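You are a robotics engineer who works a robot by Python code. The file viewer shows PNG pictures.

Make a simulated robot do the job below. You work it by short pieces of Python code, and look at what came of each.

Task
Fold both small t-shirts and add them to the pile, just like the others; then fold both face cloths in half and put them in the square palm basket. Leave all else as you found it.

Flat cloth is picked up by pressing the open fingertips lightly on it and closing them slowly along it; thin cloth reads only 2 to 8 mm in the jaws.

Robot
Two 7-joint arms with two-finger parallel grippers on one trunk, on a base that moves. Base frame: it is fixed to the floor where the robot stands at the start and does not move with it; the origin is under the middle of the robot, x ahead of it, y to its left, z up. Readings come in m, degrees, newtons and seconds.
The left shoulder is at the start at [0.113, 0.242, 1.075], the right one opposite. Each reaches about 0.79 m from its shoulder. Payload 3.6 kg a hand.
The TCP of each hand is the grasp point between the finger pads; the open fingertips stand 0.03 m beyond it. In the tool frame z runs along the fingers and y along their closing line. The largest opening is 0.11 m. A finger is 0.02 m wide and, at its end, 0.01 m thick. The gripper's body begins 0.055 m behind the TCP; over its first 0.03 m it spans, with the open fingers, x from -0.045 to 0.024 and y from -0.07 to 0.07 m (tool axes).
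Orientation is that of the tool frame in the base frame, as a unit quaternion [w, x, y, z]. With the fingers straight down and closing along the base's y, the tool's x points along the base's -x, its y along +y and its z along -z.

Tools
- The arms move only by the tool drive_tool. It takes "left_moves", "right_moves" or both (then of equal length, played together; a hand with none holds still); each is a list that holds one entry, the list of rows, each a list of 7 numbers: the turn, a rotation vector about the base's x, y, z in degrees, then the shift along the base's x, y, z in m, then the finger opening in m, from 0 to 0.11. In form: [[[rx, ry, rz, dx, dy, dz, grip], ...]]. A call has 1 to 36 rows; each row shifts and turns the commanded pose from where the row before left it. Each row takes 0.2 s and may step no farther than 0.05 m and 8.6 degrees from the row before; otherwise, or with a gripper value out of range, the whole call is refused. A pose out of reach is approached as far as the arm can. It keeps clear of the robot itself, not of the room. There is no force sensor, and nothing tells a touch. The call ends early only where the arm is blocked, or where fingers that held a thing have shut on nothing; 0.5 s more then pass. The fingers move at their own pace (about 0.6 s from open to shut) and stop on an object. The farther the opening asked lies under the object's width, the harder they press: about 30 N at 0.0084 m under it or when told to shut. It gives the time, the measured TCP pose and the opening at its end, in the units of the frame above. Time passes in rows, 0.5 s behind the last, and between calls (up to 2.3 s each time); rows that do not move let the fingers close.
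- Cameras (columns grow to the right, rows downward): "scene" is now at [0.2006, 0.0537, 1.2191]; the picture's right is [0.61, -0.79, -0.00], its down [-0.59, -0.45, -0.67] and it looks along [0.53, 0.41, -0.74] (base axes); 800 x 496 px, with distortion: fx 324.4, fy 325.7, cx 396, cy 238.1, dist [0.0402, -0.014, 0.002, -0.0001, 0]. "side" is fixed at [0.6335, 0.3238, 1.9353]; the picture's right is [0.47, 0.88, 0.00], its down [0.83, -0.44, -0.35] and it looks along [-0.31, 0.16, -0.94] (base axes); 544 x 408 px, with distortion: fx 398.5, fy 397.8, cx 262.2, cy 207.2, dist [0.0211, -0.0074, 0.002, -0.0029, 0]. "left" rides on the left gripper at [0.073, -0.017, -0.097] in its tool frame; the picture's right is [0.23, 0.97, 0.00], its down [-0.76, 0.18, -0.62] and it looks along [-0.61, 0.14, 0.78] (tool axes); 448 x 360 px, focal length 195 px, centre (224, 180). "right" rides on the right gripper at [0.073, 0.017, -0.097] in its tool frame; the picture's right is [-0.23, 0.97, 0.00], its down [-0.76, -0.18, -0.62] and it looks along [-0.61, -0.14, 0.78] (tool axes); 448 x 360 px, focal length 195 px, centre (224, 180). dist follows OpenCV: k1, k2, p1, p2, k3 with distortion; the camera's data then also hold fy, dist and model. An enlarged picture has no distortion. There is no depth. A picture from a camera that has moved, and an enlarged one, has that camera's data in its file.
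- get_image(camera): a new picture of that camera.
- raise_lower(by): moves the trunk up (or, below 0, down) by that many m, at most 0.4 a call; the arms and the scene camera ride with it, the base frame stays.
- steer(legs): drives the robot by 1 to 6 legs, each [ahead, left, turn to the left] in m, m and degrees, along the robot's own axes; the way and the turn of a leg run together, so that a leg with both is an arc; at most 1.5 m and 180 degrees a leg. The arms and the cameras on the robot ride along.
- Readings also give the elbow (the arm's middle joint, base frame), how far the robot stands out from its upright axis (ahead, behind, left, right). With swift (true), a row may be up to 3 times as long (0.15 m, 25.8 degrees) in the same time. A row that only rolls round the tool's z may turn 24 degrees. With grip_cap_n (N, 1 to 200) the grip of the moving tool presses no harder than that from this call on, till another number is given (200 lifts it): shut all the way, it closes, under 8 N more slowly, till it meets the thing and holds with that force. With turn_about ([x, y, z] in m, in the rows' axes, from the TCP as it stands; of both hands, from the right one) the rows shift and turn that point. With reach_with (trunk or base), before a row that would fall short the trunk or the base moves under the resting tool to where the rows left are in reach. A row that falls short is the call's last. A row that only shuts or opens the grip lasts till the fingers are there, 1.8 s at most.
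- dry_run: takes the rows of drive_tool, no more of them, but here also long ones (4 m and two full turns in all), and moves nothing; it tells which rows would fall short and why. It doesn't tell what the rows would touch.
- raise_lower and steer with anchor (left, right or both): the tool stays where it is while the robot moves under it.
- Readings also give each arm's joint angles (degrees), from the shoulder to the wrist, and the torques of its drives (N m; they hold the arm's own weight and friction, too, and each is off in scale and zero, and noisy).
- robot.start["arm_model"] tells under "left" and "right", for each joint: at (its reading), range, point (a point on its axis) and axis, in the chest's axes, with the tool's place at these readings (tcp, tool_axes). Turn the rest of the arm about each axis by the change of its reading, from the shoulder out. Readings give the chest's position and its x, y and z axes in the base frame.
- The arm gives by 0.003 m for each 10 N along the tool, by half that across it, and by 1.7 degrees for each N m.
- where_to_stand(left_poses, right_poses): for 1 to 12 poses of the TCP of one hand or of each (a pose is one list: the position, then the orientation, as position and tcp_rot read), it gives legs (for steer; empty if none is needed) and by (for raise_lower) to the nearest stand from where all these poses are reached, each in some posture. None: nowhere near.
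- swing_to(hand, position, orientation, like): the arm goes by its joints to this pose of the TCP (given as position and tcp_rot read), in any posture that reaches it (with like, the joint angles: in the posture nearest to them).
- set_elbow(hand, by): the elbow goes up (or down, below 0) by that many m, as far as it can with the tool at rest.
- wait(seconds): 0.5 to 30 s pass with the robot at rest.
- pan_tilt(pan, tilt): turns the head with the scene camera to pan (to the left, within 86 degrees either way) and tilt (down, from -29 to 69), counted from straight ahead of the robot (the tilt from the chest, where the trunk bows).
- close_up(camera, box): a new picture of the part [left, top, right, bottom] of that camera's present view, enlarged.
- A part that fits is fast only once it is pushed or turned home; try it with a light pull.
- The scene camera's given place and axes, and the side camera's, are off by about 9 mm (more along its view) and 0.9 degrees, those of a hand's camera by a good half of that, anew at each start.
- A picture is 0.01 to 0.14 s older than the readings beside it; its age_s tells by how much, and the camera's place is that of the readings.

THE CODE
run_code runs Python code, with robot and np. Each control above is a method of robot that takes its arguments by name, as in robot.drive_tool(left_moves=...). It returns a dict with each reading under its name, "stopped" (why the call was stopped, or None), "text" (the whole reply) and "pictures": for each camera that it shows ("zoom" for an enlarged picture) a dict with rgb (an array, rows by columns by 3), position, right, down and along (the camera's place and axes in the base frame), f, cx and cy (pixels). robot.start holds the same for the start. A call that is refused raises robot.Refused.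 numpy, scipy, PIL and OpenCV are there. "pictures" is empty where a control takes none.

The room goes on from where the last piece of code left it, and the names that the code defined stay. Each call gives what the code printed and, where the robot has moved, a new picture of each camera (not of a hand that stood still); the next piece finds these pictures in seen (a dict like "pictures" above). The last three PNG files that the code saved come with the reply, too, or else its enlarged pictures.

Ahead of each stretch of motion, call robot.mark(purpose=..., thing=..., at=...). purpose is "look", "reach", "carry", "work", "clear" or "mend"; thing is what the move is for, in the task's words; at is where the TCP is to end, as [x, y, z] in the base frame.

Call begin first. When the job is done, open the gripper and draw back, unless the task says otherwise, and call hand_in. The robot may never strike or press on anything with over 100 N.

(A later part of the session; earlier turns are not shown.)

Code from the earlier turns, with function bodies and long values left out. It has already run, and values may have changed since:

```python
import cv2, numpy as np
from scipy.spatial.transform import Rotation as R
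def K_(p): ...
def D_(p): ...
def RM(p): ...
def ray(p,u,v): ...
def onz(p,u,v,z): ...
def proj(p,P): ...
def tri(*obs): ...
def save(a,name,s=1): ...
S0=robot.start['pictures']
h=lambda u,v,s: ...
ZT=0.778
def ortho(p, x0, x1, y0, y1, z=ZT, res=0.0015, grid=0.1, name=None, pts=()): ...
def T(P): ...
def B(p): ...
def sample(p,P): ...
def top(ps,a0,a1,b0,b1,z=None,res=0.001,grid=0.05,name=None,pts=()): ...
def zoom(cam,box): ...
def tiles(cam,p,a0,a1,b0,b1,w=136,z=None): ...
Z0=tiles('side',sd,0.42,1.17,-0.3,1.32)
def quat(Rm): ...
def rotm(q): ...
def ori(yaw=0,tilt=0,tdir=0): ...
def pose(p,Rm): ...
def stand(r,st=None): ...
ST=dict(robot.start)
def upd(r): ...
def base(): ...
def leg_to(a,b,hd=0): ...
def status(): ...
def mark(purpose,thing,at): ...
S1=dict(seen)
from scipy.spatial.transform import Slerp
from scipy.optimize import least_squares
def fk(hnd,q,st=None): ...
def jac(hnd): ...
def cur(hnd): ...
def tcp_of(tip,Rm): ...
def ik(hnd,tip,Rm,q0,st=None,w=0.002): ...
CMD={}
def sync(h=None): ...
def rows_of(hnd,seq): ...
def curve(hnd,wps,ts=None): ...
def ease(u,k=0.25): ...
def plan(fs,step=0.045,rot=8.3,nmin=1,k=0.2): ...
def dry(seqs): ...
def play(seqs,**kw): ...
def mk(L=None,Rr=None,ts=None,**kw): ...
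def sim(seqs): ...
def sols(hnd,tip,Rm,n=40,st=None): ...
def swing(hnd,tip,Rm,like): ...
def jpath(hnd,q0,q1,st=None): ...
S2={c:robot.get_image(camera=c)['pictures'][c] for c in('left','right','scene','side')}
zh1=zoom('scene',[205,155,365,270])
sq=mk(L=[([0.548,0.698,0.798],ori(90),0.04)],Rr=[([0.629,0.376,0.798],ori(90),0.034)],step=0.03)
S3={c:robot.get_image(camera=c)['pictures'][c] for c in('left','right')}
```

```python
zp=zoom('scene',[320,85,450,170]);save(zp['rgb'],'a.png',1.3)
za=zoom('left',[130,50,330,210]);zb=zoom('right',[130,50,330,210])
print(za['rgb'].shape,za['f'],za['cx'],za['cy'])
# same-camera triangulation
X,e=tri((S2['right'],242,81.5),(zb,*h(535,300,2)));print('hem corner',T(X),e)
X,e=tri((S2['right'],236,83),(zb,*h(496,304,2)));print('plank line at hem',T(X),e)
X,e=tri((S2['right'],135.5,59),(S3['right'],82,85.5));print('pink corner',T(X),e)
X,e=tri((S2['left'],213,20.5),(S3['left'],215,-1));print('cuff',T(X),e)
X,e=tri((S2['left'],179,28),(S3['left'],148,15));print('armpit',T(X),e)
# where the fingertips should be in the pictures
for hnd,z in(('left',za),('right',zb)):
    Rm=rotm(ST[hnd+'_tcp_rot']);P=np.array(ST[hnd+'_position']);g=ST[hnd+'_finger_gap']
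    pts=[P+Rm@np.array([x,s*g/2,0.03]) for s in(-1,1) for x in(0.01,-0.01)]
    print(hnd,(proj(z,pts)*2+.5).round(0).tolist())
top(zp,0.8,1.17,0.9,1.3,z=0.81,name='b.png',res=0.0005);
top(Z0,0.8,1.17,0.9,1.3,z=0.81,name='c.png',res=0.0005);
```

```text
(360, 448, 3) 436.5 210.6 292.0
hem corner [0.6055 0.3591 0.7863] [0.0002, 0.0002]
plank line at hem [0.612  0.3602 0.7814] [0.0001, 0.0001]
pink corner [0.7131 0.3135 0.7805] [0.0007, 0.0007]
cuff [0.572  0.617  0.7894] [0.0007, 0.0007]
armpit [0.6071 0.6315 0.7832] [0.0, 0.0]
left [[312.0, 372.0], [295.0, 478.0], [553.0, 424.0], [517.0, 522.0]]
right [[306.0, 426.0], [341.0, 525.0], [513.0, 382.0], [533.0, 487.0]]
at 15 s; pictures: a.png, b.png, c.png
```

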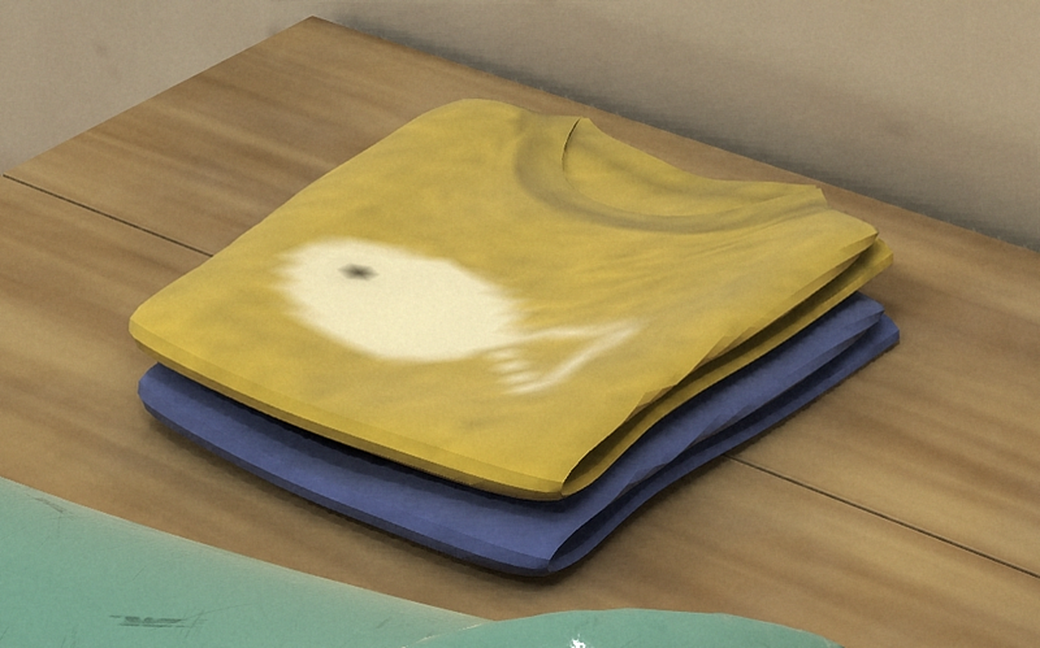

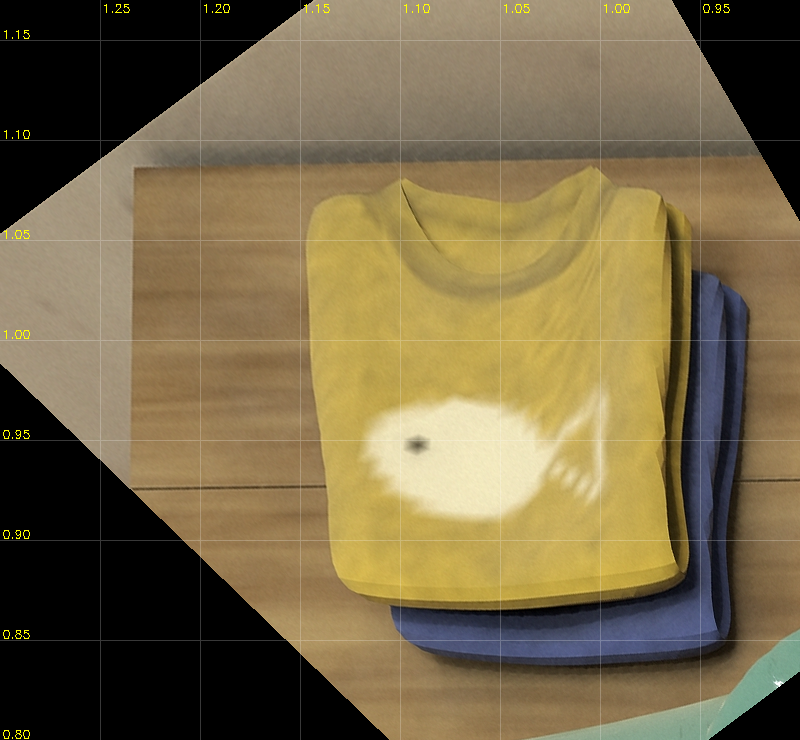

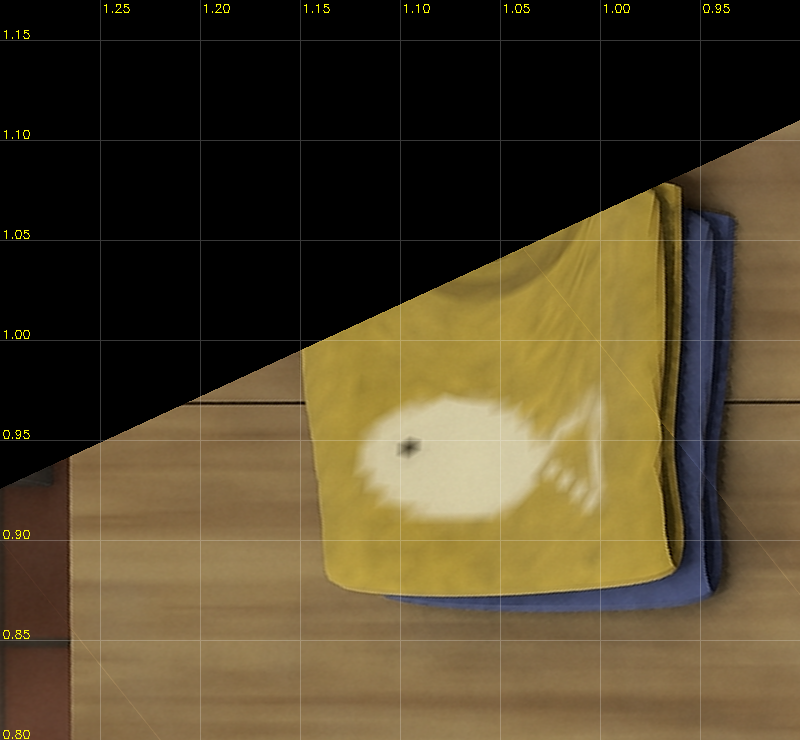

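```python
def toolframe(hnd,p):
    # tool pose from the told camera pose
    c0=S0[hnd];R0=rotm(robot.start[hnd+'_tcp_rot']);P0=np.array(robot.start[hnd+'_position'])
    Rc=RM(c0)@R0; pc=R0.T@(np.array(c0['position'])-P0)
    Rt=RM(p).T@Rc; return np.array(p['position'])-Rt@pc,Rt
CAL={'left':np.zeros(6),'right':np.zeros(6)}
def fix(hnd,p,x=None):
    x=CAL[hnd] if x is None else x
    q=dict(p);M=RM(p);q['position']=np.array(p['position'])+M.T@x[:3]
    M2=R.from_rotvec(x[3:]).as_matrix()@M; q['right'],q['down'],q['along']=M2; return q
OBS={'left':[(za,0.04,-1,1,h(281,415,2),3),(za,0.04,1,1,h(527,468,2),3),(za,0.04,1,-1,h(498,556,2),3),(S2['left'],0.11,-1,1,(142,132),1),(S2['left'],0.11,-1,-1,(142.3,152),1),(S2['left'],0.11,1,1,(291,163.5),1),(S2['left'],0.11,1,-1,(281,182),1)],
'right':[(zb,0.034,-1,1,h(317,435,2),3),(zb,0.034,-1,-1,h(347,528,2),3),(zb,0.034,1,1,h(537,388,2),3),(S2['right'],0.11,-1,1,(152,157),1),(S2['right'],0.11,-1,-1,(161,176),1),(S2['right'],0.11,1,1,(307,124),1)]}
for hnd in OBS:
    def f(x):
        out=[]
        for p,g,s,sx,uv,w in OBS[hnd]:
            P,Rt=toolframe(hnd,p); out+=list((proj(fix(hnd,p,x[:6]),P+Rt@np.array([sx*x[6],s*(g/2+x[7]),0.03]))[0]-uv)/(w*0.7))
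        return np.r_[out,x[:3]/0.004,x[3:6]/0.006,(x[6]-0.01)/0.003,x[7]/0.001]
    s=least_squares(f,np.r_[np.zeros(6),0.01,0],x_scale=1e-3);CAL[hnd]=s.x[:6];print(hnd,s.x,s.fun.round(1))
F=lambda hnd,p:fix(hnd,p)
X,e=tri((F('right',S2['right']),242,81.5),(F('right',zb),*h(535,300,2)));print('hem corner',T(X),e)
X,e=tri((F('right',S2['right']),236,83),(F('right',zb),*h(496,304,2)));print('plank line at hem',T(X),e)
X,e=tri((F('left',S2['left']),179,28),(F('left',S3['left']),148,15));print('armpit',T(X),e)
top(F('left',S3['left']),0.48,0.68,0.6,0.8,z=0.783,res=0.0003,grid=0.02,name='a.png',pts=[(0.528,0.698),(0.568,0.698)]);
top(F('right',S3['right']),0.56,0.76,0.3,0.5,z=0.783,res=0.0003,grid=0.02,name='b.png',pts=[(0.612,0.376),(0.646,0.376)]);
```

```text
left [ 0.0035 -0.0046  0.0002 -0.0029 -0.0024  0.0101  0.0088  0.0005] [-0.   0.3  0.   0.3 -0.4 -0.8 -0.2 -0.6  0.1  1.8 -0.1  0.1  0.6 -1.4
  0.9 -1.2  0.1 -0.5 -0.4  1.7 -0.4  0.5]
right [-0.0034 -0.0001  0.0038 -0.0004  0.0009  0.0004  0.009   0.0007] [-0.1  0.1  0.2 -0.5  0.   0.1 -0.8  0.1  0.9 -0.1 -0.2  0.2 -0.8 -0.
  0.9 -0.1  0.1  0.1 -0.3  0.7]
hem corner [0.6095 0.3603 0.7835] [0.0001, 0.0001]
plank line at hem [0.616  0.3614 0.7785] [0.0002, 0.0002]
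armpit [0.6063 0.6276 0.7765] [0.0001, 0.0001]
at 15 s; pictures: a.png, b.png
```

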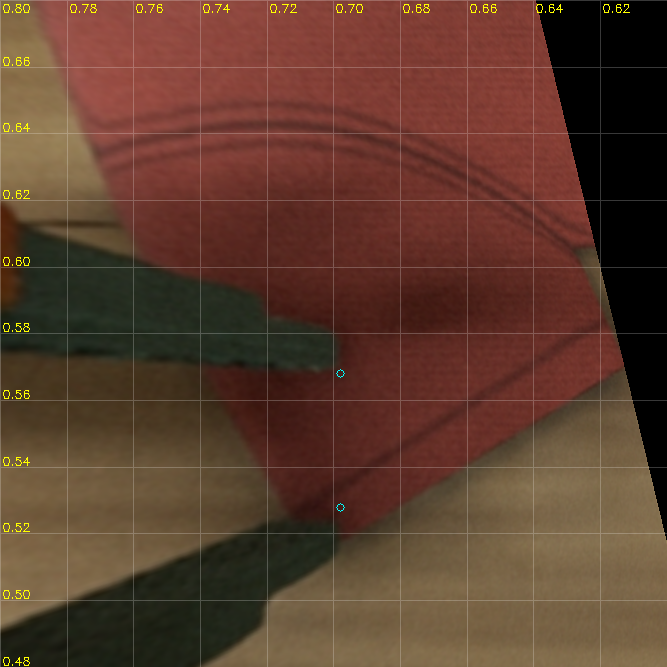

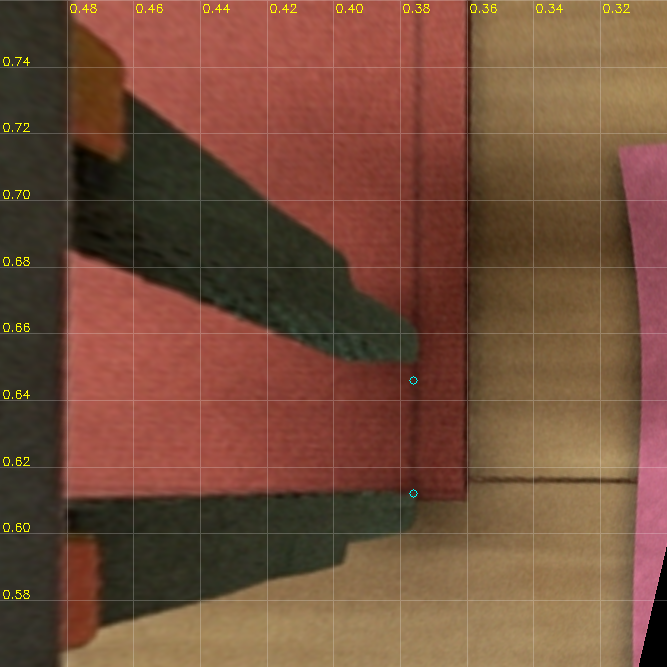

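```python
def force(hnd,tau0):
    J=jac(hnd); d=np.array(ST[hnd+'_joint torques'])-np.array(tau0)
    return T(np.linalg.lstsq(J.T[:4],-d[:4],rcond=None)[0])
t0={hh:ST[hh+'_joint torques'] for hh in('left','right')}
mark('reach','red t-shirt, near sleeve and hem corner',[0.548,0.698,0.807])
sq=mk(L=[([0.548,0.698,0.777],)],Rr=[([0.631,0.376,0.777],)],step=0.008)
play(sq)
for hh in t0: print(hh,force(hh,t0[hh]))
save(zoom('left',[130,50,330,210])['rgb'],'a.png',1.5);save(zoom('right',[130,50,330,210])['rgb'],'b.png',1.5)
```

```text
left cmd [0.548 0.698 0.777] is [0.5471 0.6978 0.783 ] gap 0.0399 tau [7.22, 1.85, 3.3, 0.69]
right cmd [0.631 0.376 0.777] is [0.6301 0.3767 0.7817] gap 0.0338 tau [12.25, -0.76, 2.54, 0.0]
left [ 0.3981  0.3911 12.2625]
right [-0.2606 -2.6304 13.3336]
at 17 s; pictures: scene, right, left, side, a.png, b.png
```

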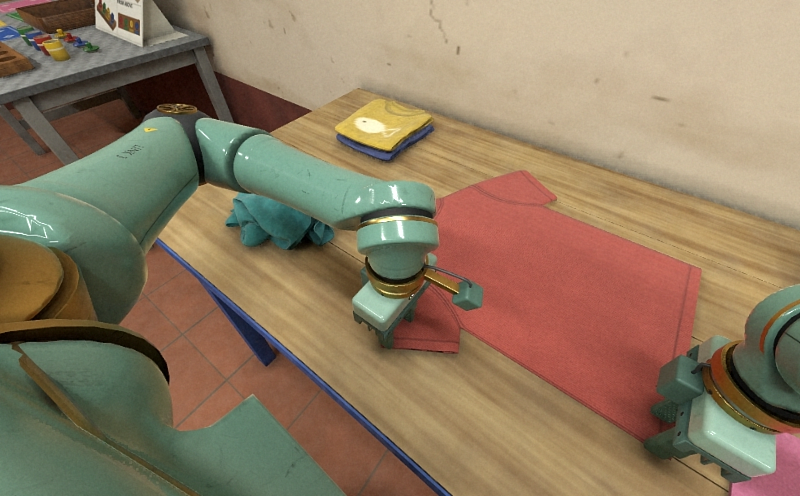

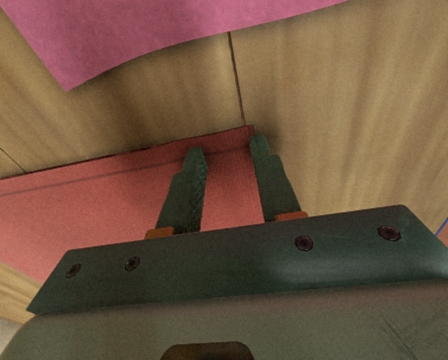

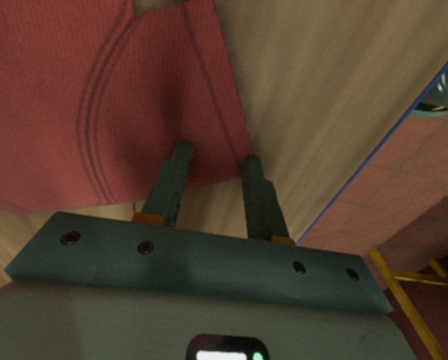

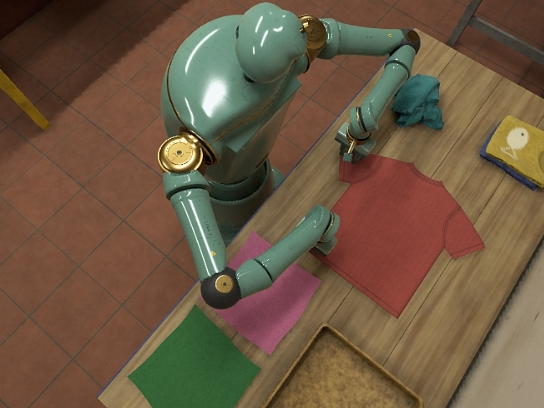

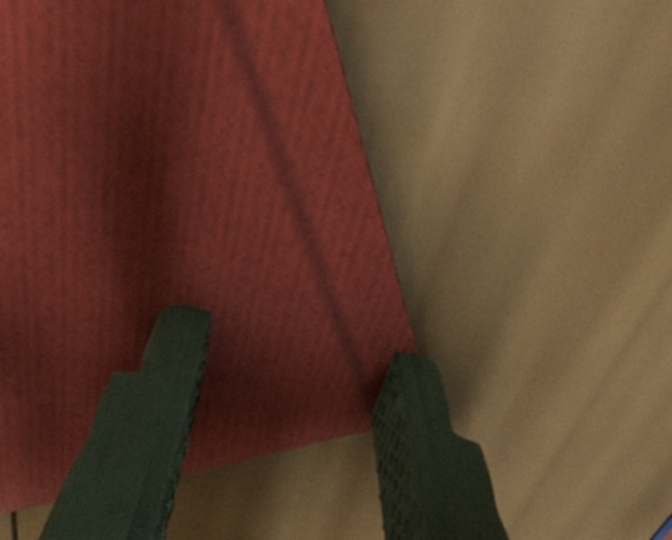

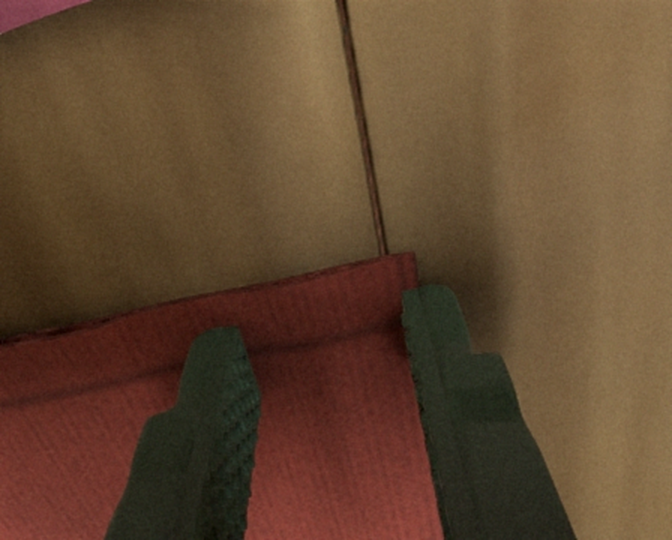

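```python
def pinch_seq(hnd,d,n=5,dz=0.0,gend=0.005):
    p,Rm,g=CMD[hnd]; d=np.array(list(d)+[0]*(3-len(d)),float); out=[]
    for i in range(1,n+1):
        gi=g+(gend-g)*i/n
        out.append((p+d*(g-gi)/2+[0,0,dz*min(1,i/2)],Rm,gi if i<n else 0.0))
    out.append((out[-1][0],Rm,0.0))
    return out
mark('work','red t-shirt, pinch near side',[0.565,0.698,0.81])
play({'left':pinch_seq('left',[1,0],dz=0.002),'right':pinch_seq('right',[1,0],dz=0.001)})
for hh in t0: print(hh,force(hh,t0[hh]))
save(zoom('left',[130,50,330,210])['rgb'],'a.png',1.5);save(zoom('right',[130,50,330,210])['rgb'],'b.png',1.5)
```

```text
left cmd [0.5655 0.698  0.779 ] is [0.5633 0.6974 0.7831] gap 0.0045 tau [9.25, 2.44, 4.86, 0.74]
right cmd [0.6455 0.376  0.778 ] is [0.6444 0.3765 0.7818] gap 0.0037 tau [13.88, 0.49, 3.68, -0.82]
left [-0.8492 -1.5654  5.4002]
right [-2.5216 -0.0267  9.4985]
at 18 s; pictures: scene, right, left, side, a.png, b.png
```

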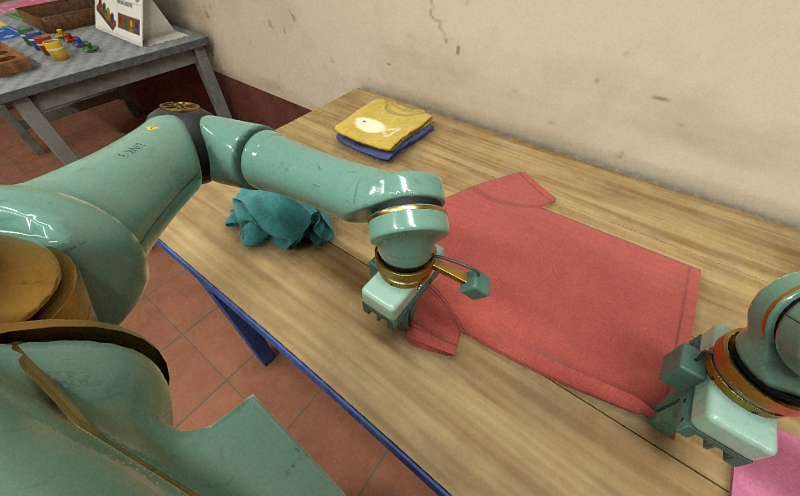

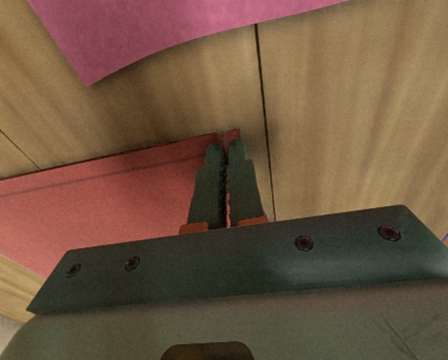

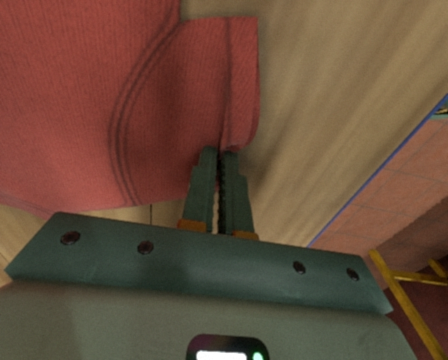

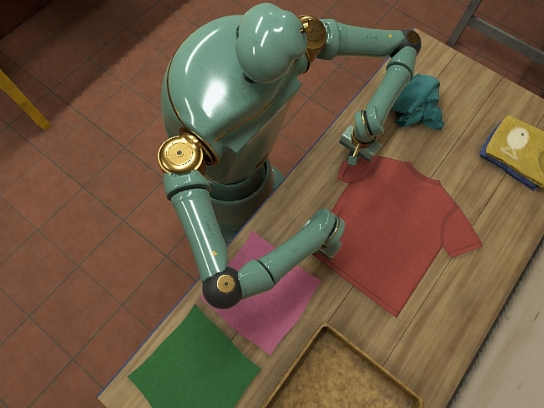

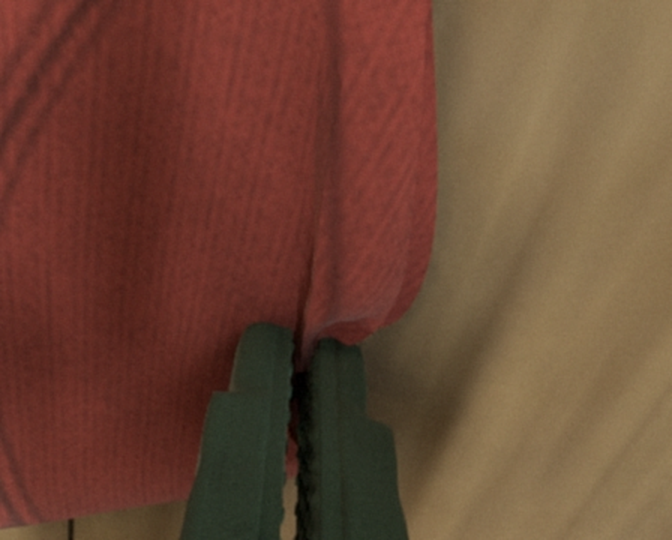

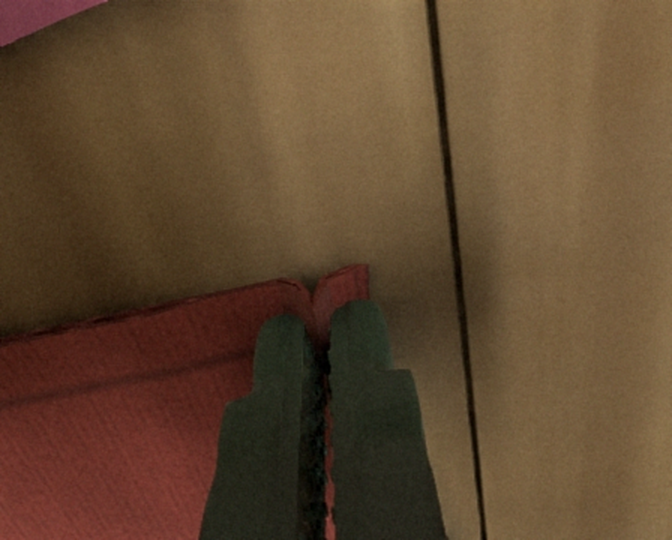

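```python
def sidetop(a0,a1,b0,b1,name='a.png',z=None,res=0.001,pts=(),w=136,grid=0.05):
    p=robot.get_image(camera='side')['pictures']['side']; Z=tiles('side',p,a0,a1,b0,b1,z=z,w=w); top(Z,a0,a1,b0,b1,name=name,z=z,res=res,pts=pts,grid=grid); return Z
def scenetop(a0,a1,b0,b1,name='b.png',z=None,res=0.001,pts=(),w=320,grid=0.05):
    p=robot.get_image(camera='scene')['pictures']['scene']; Z=tiles('scene',p,a0,a1,b0,b1,z=z,w=w); top(Z,a0,a1,b0,b1,name=name,z=z,res=res,pts=pts,grid=grid); return Z
sidetop(0.45,1.1,0.28,0.9,z=0.781,res=0.0008);scenetop(0.45,1.1,0.28,0.9,z=0.781,res=0.0008);
```

```text
at 18 s; pictures: a.png, b.png
```

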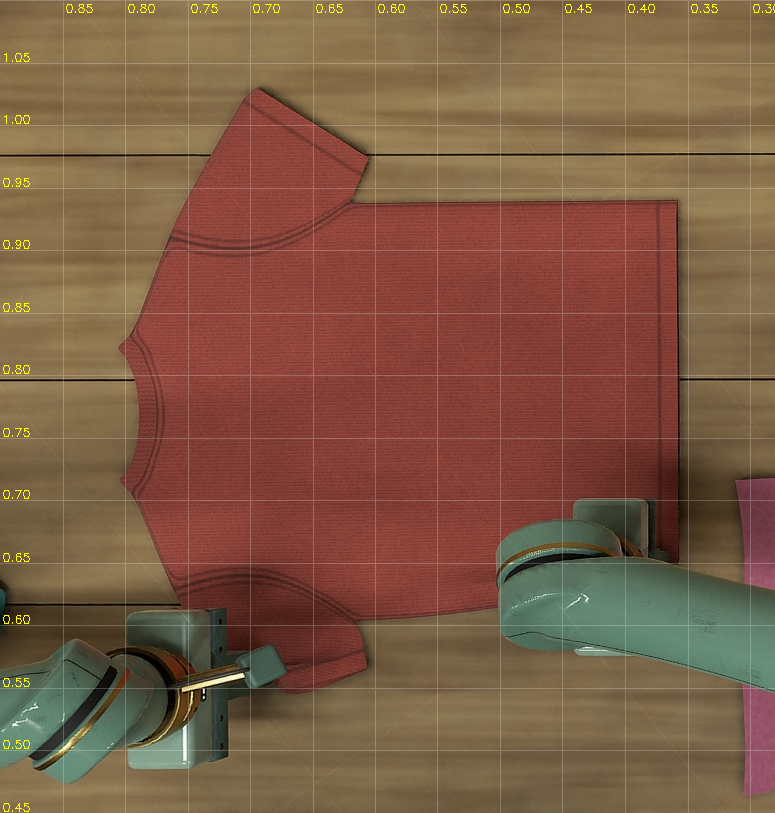

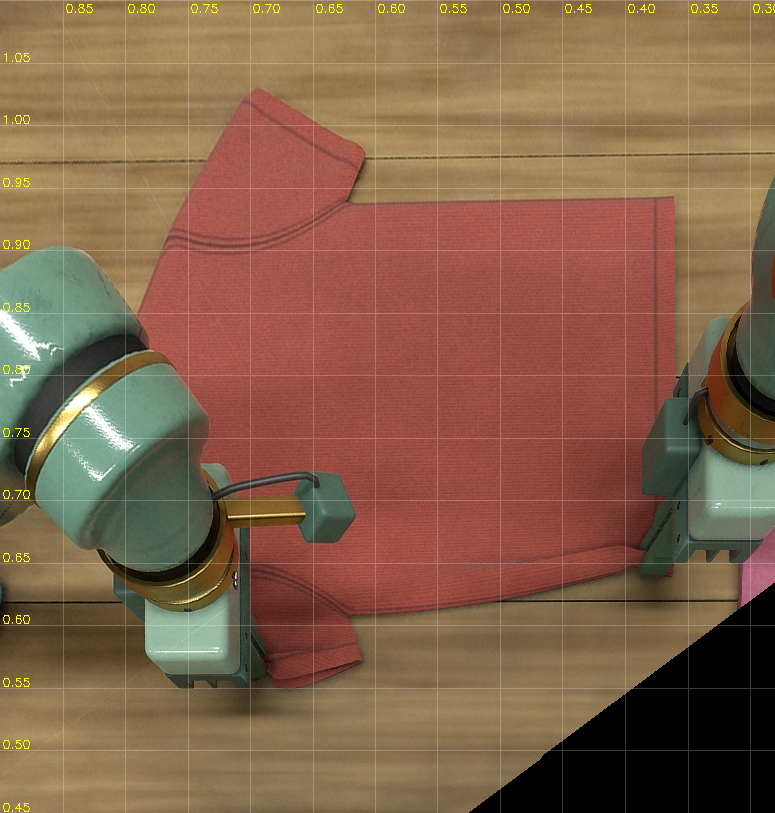

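```python
def arc(hnd,p1,hgt,R1=None,z0=0.783,skew=0.0):
    p0,R0,g=CMD[hnd]; p0=np.array(p0); p1=np.array(p1,float); R1=R0 if R1 is None else R1
    sl=Slerp([0,1],R.from_matrix([R0,R1]))
    def f(s):
        u=(1-np.cos(np.pi*s))/2; u=0.7*u+0.3*s
        p=p0+(p1-p0)*u; p[2]+=hgt*np.sin(np.pi*s)
        return p,sl(np.clip(s,0,1)).as_matrix(),g
    return f
mark('work','red t-shirt, fold near side',[0.79,0.698,0.83])
sq=plan({'left':arc('left',[0.788,0.699,0.799],0.085,ori(90,12,180)),'right':arc('right',[0.716,0.376,0.796],0.032,ori(90,22,180))},step=0.028)
r=dry(sq)
if 'every row' in r['text']:
    play(sq)
    sidetop(0.45,1.1,0.28,0.9,z=0.783,res=0.0008);save(zoom('right',[100,20,340,212])['rgb'],'b.png',1.5);save(zoom('scene',[380,150,740,470])['rgb'],'c.png',1.3)
```

```text
15 rows: every row is in reach
left cmd [0.788 0.699 0.799] is [0.7878 0.6985 0.7996] gap 0.0043 tau [19.15, 0.8, 7.0, 0.33]
right cmd [0.716 0.376 0.796] is [0.7159 0.3765 0.7958] gap 0.0037 tau [22.91, 0.82, 5.46, 0.45]
at 22 s; pictures: scene, right, left, side, a.png, b.png, c.png
```

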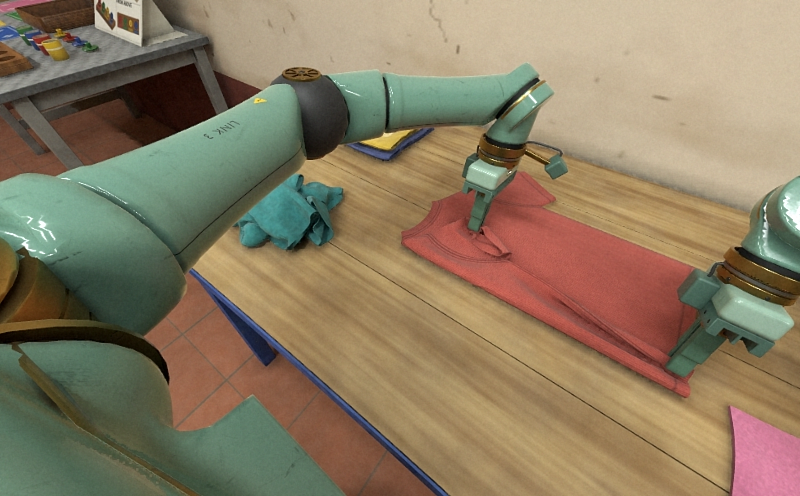

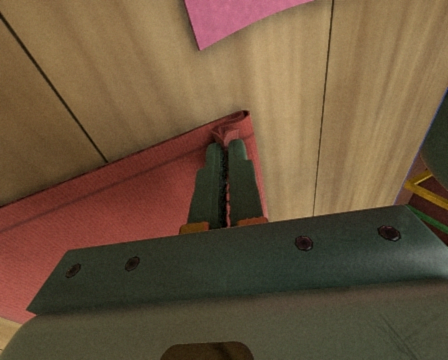

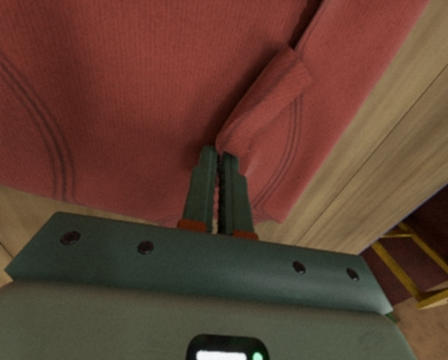

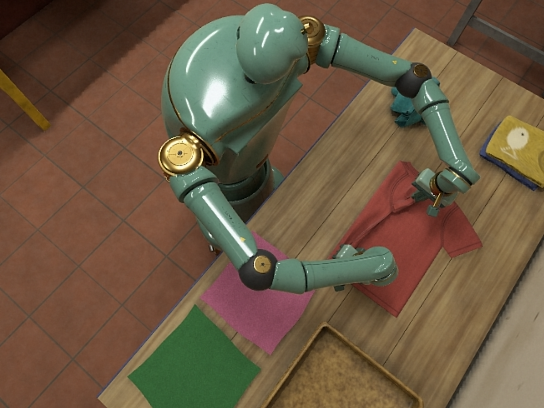

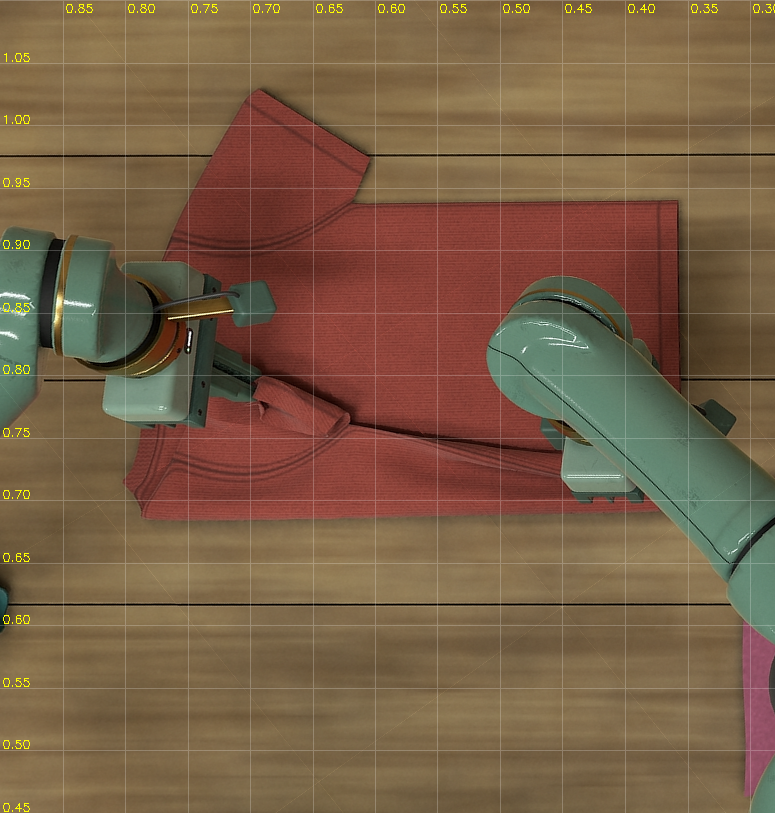

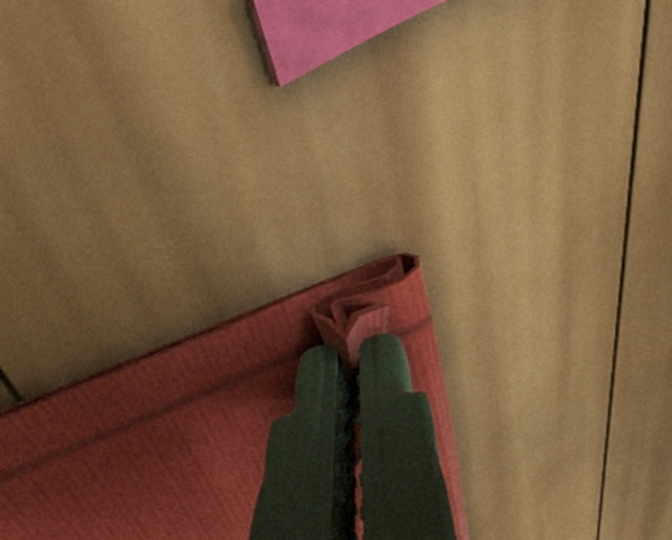

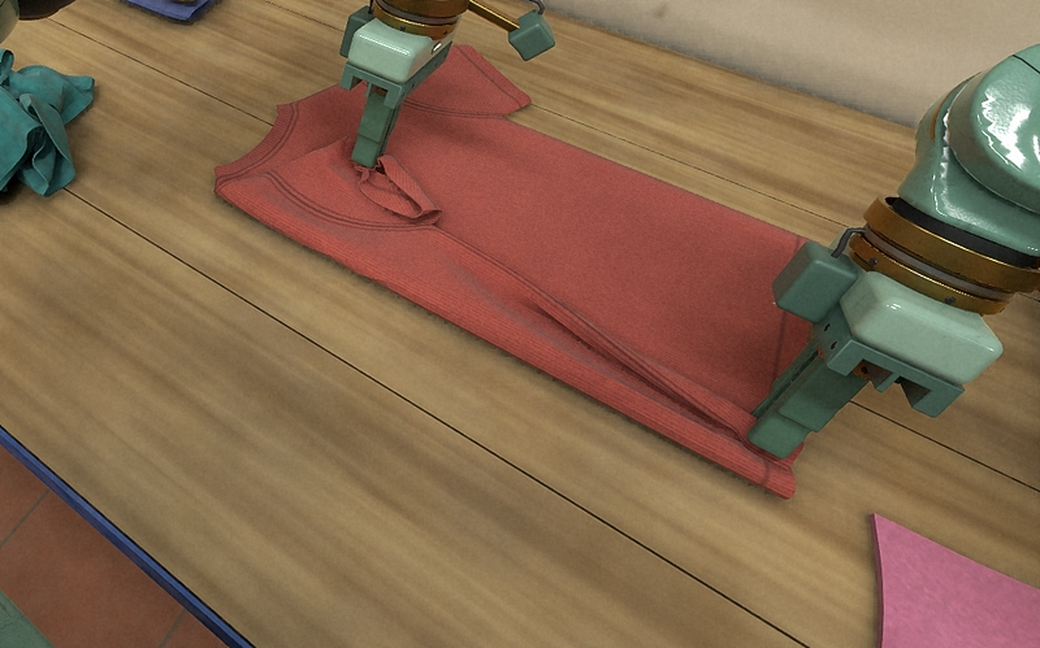

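```python
mark('clear','red t-shirt',[0.83,0.699,0.87])
sq=mk(L=[([0.798,0.699,0.802],None,0.03),([0.825,0.699,0.812],ori(90,5,180),0.04),([0.84,0.699,0.845],ori(90),0.04)],
      Rr=[([0.726,0.376,0.799],None,0.03),([0.755,0.376,0.809],ori(90,12,180),0.036),([0.78,0.376,0.845],ori(90),0.036)],ts=[1,2,3],step=0.02)
r=dry(sq)
if 'every row' in r['text']:
    play(sq)
    sidetop(0.45,1.1,0.28,0.9,z=0.783,res=0.0008);save(zoom('scene',[380,150,740,470])['rgb'],'c.png',1.3)
```

```text
8 rows: every row is in reach
left cmd [0.84  0.699 0.845] is [0.8398 0.699  0.8455] gap 0.0394 tau [20.28, -0.13, 6.33, -0.02]
right cmd [0.78  0.376 0.845] is [0.7792 0.3768 0.8452] gap 0.0357 tau [22.38, -0.63, 5.9, -0.22]
at 24 s; pictures: scene, right, left, side, a.png, c.png
```

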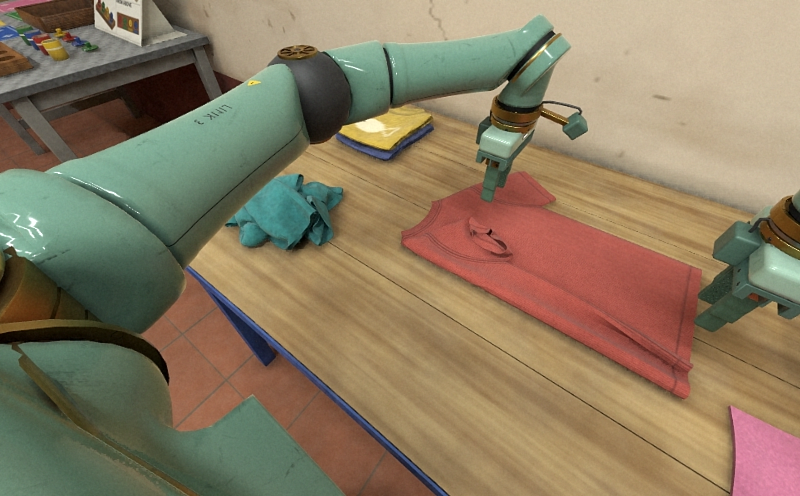

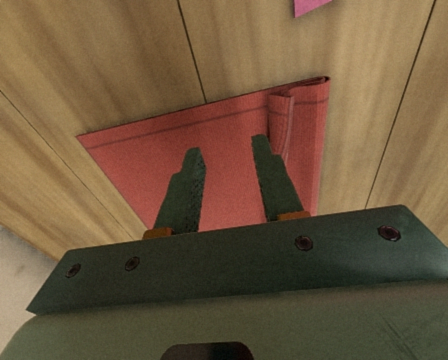

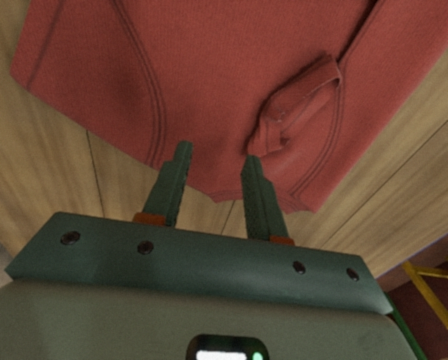

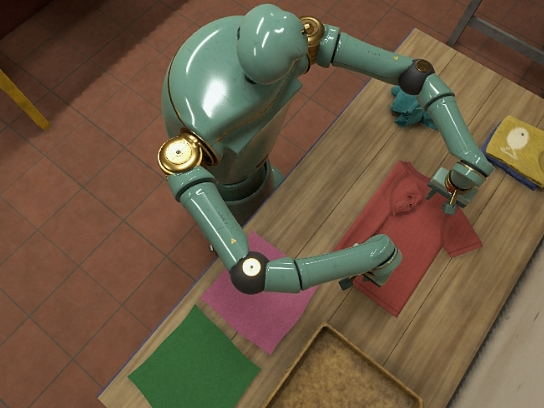

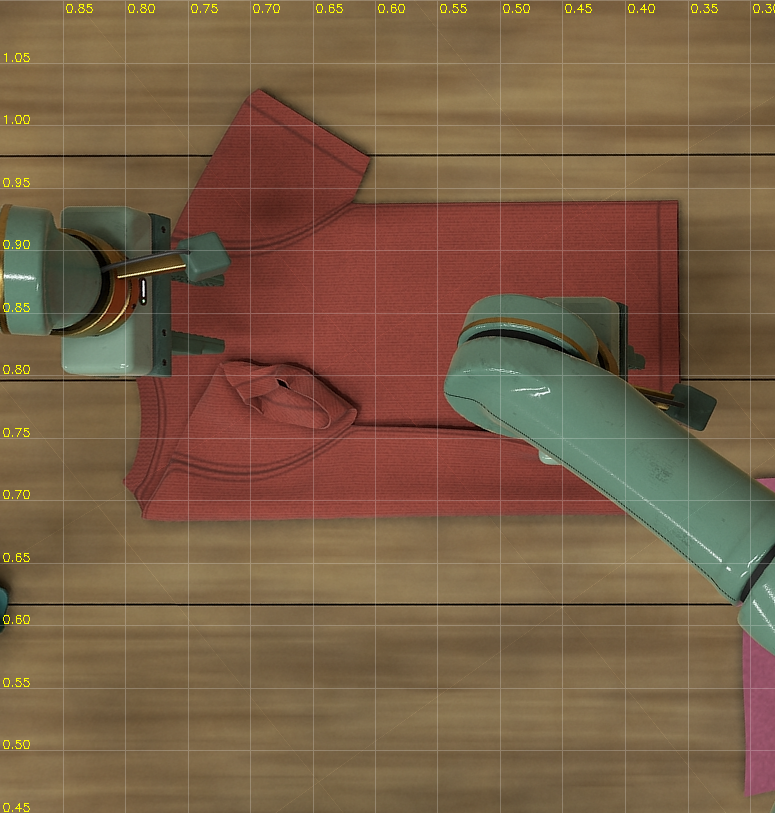

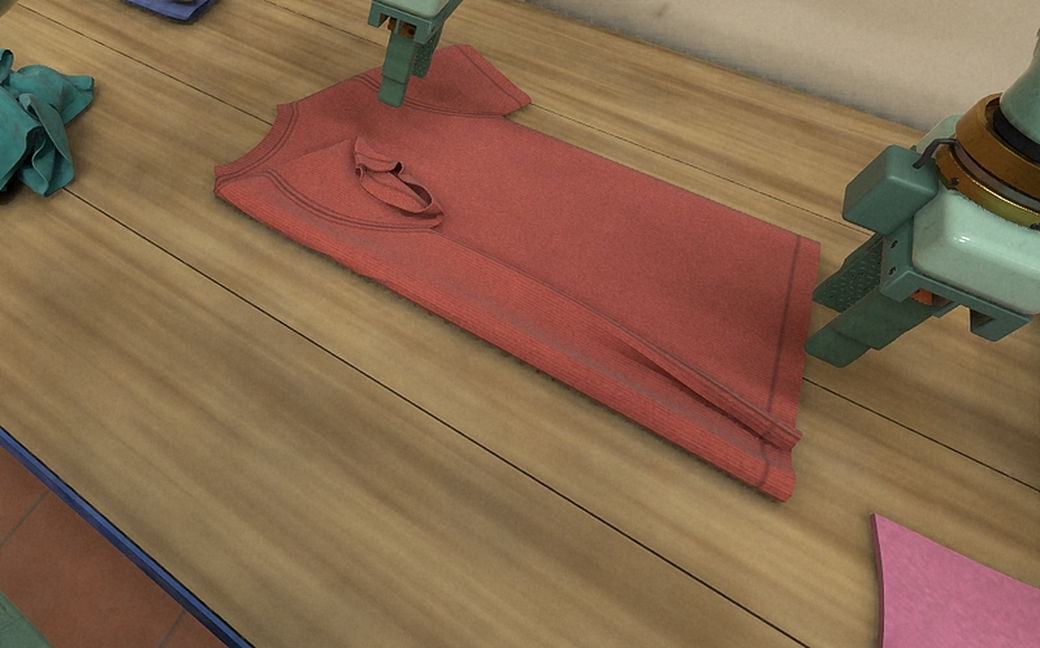

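```python
zs=zoom('scene',[440,195,540,275]);save(zs['rgb'],'a.png',1.2)
zr=zoom('right',[240,55,360,175]);save(zr['rgb'],'b.png',1.6)
zl=zoom('left',[220,35,370,175]);save(zl['rgb'],'c.png',1.6)
```

```text
at 24 s; pictures: a.png, b.png, c.png
```

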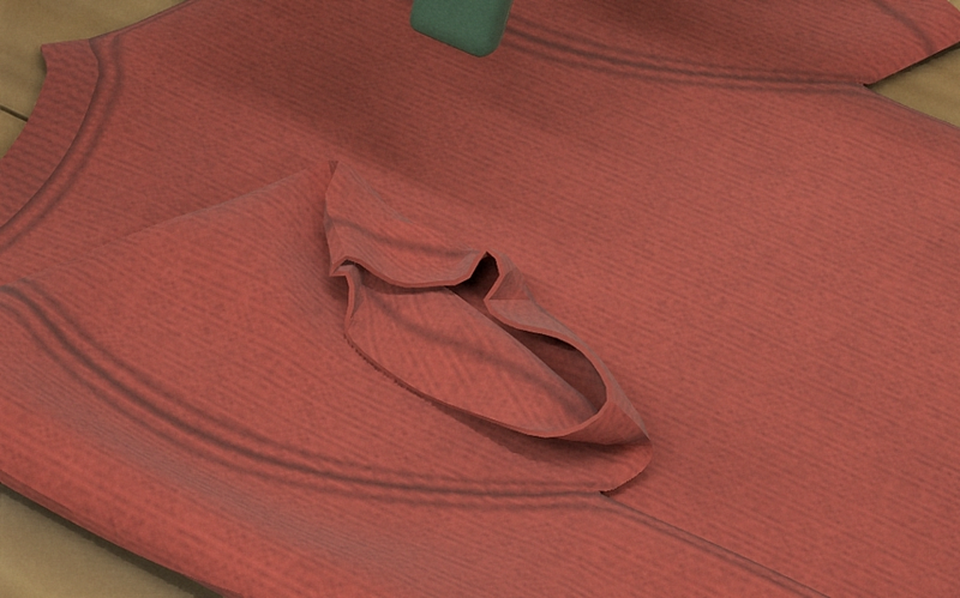

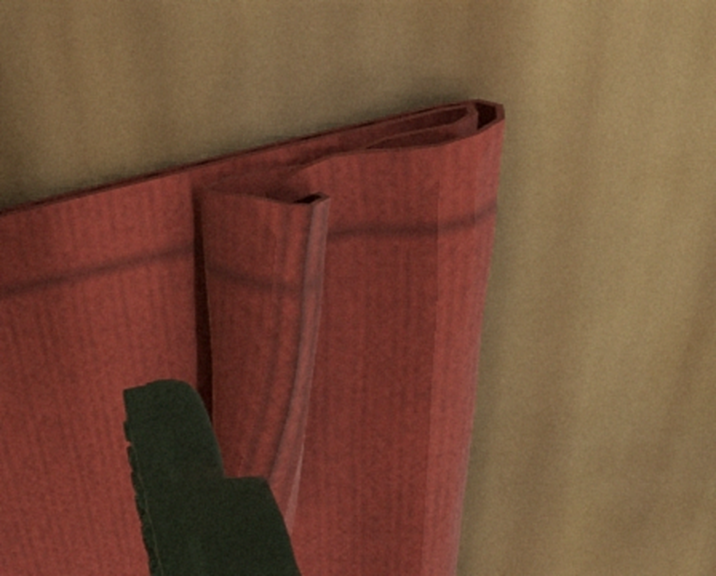

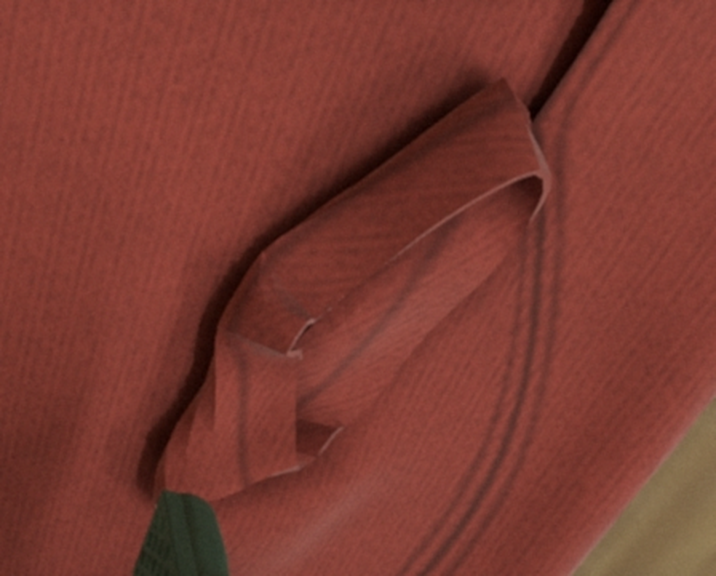

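```python
mark('work','red t-shirt, smooth the cuff and hem corner',[0.86,0.668,0.83])
sq=mk(L=[([0.775,0.703,0.835],None,0.012),([0.748,0.703,0.80],None,0.0),([0.758,0.70,0.7905],),([0.815,0.682,0.7895],),([0.862,0.668,0.792],),([0.868,0.675,0.83],None,0.04)],
      Rr=[([0.725,0.376,0.832],None,0.012),([0.706,0.376,0.802],None,0.0),([0.713,0.376,0.7905],),([0.748,0.376,0.7885],),([0.782,0.376,0.789],),([0.81,0.376,0.83],None,0.034)],ts=[1.6,2.8,3.5,5.5,7.2,8.6],step=0.03,k=0.1,nmin=18)
r=dry(sq)
if 'every row' in r['text']:
    play(sq)
    sidetop(0.45,1.1,0.28,0.9,z=0.783,res=0.0008);save(zoom('scene',[380,150,740,470])['rgb'],'c.png',1.3)
```

```text
18 rows: every row is in reach
left cmd [0.868 0.675 0.83 ] is [0.8678 0.6743 0.83  ] gap 0.0402 tau [20.76, 0.62, 4.99, 0.1]
right cmd [0.81  0.376 0.83 ] is [0.8094 0.3761 0.83  ] gap 0.0338 tau [24.38, 0.19, 5.47, -0.05]
at 28 s; pictures: scene, right, left, side, a.png, c.png
```

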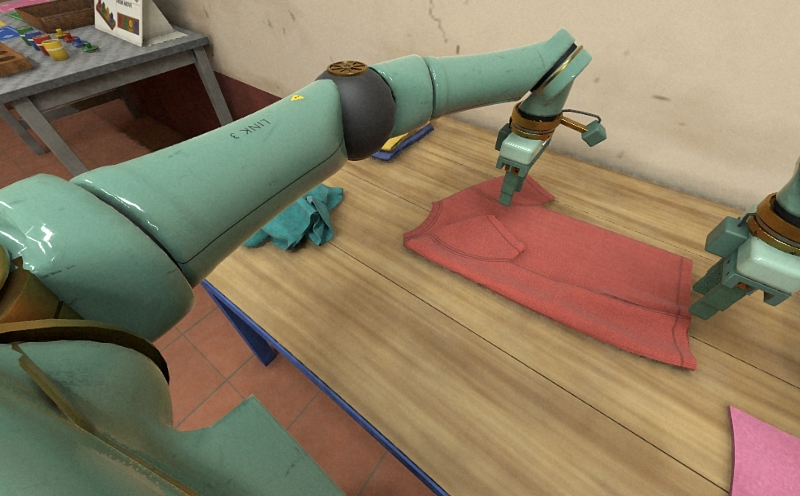

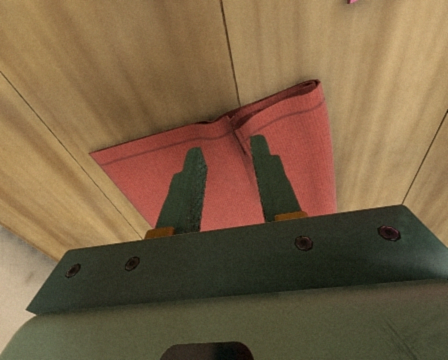

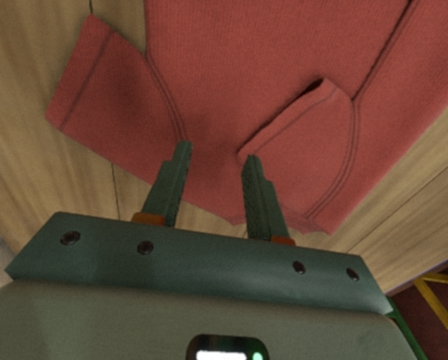

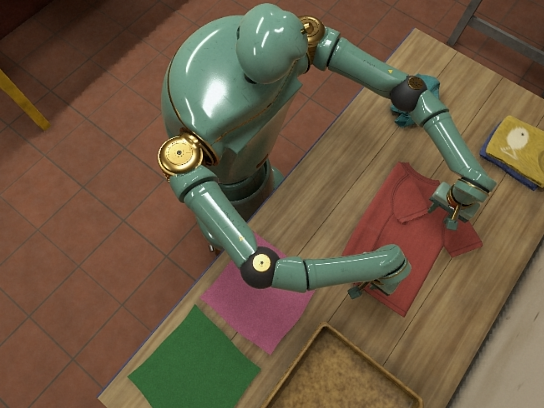

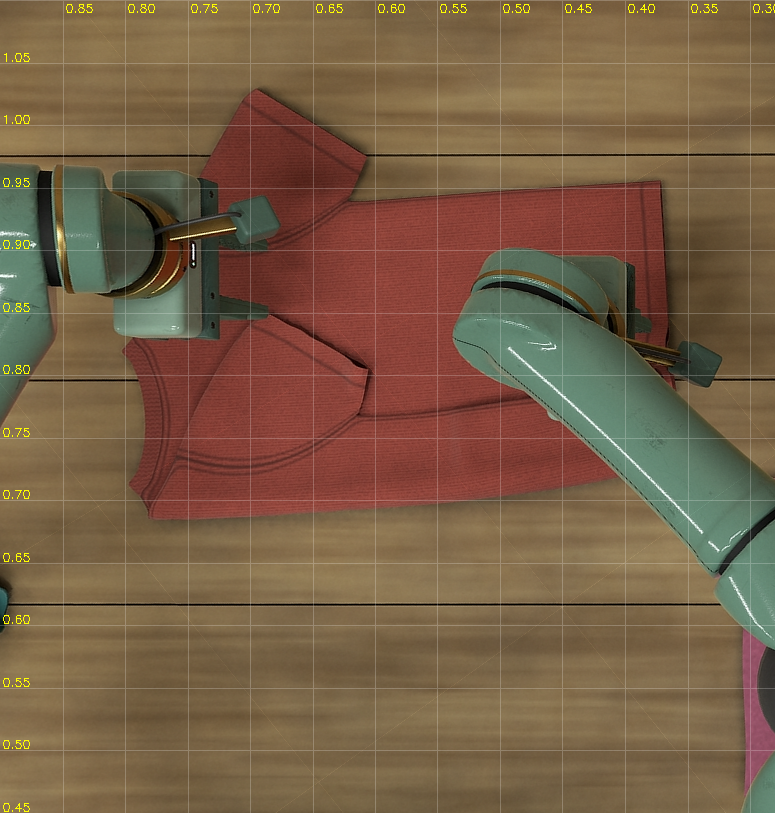

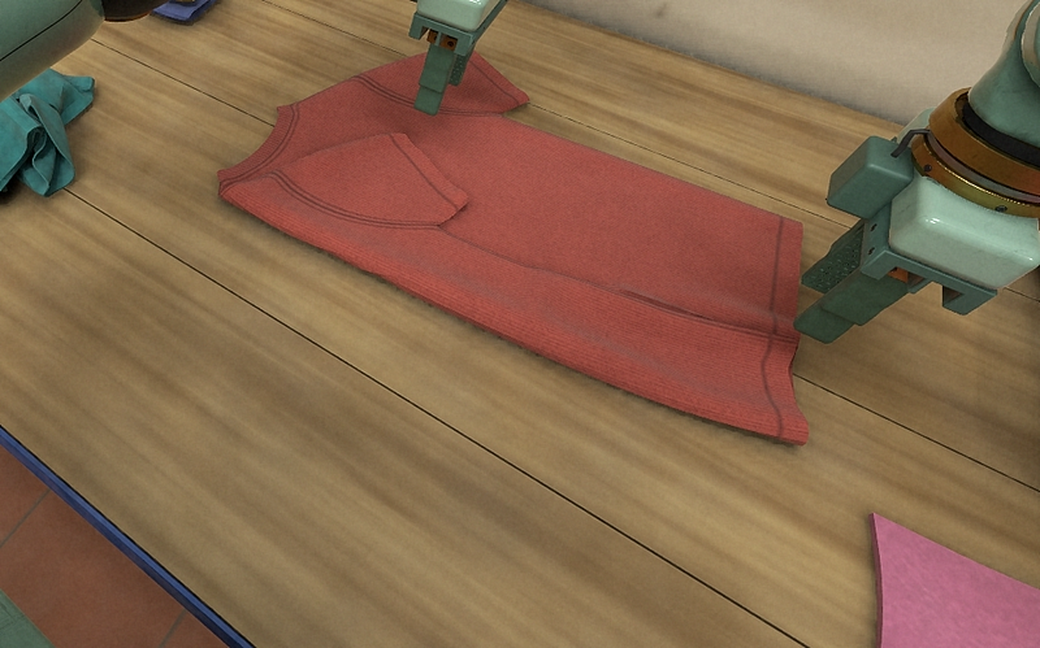

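```python
def handtop(hnd,a0,a1,b0,b1,name='c.png',z=None,res=0.0006,pts=(),grid=0.02):
    p=robot.get_image(camera=hnd)['pictures'][hnd]; Z=[F(hnd,q) for q in tiles(hnd,F(hnd,p),a0,a1,b0,b1,w=224,z=z)[1:]]; top([F(hnd,p)]+Z,a0,a1,b0,b1,name=name,z=z,res=res,pts=pts,grid=grid); return Z
handtop('right',0.66,1.0,0.3,0.56,z=0.784,name='a.png',res=0.0005);scenetop(0.6,1.1,0.28,0.9,z=0.783,res=0.0008);
```

```text
at 28 s; pictures: a.png, b.png
```

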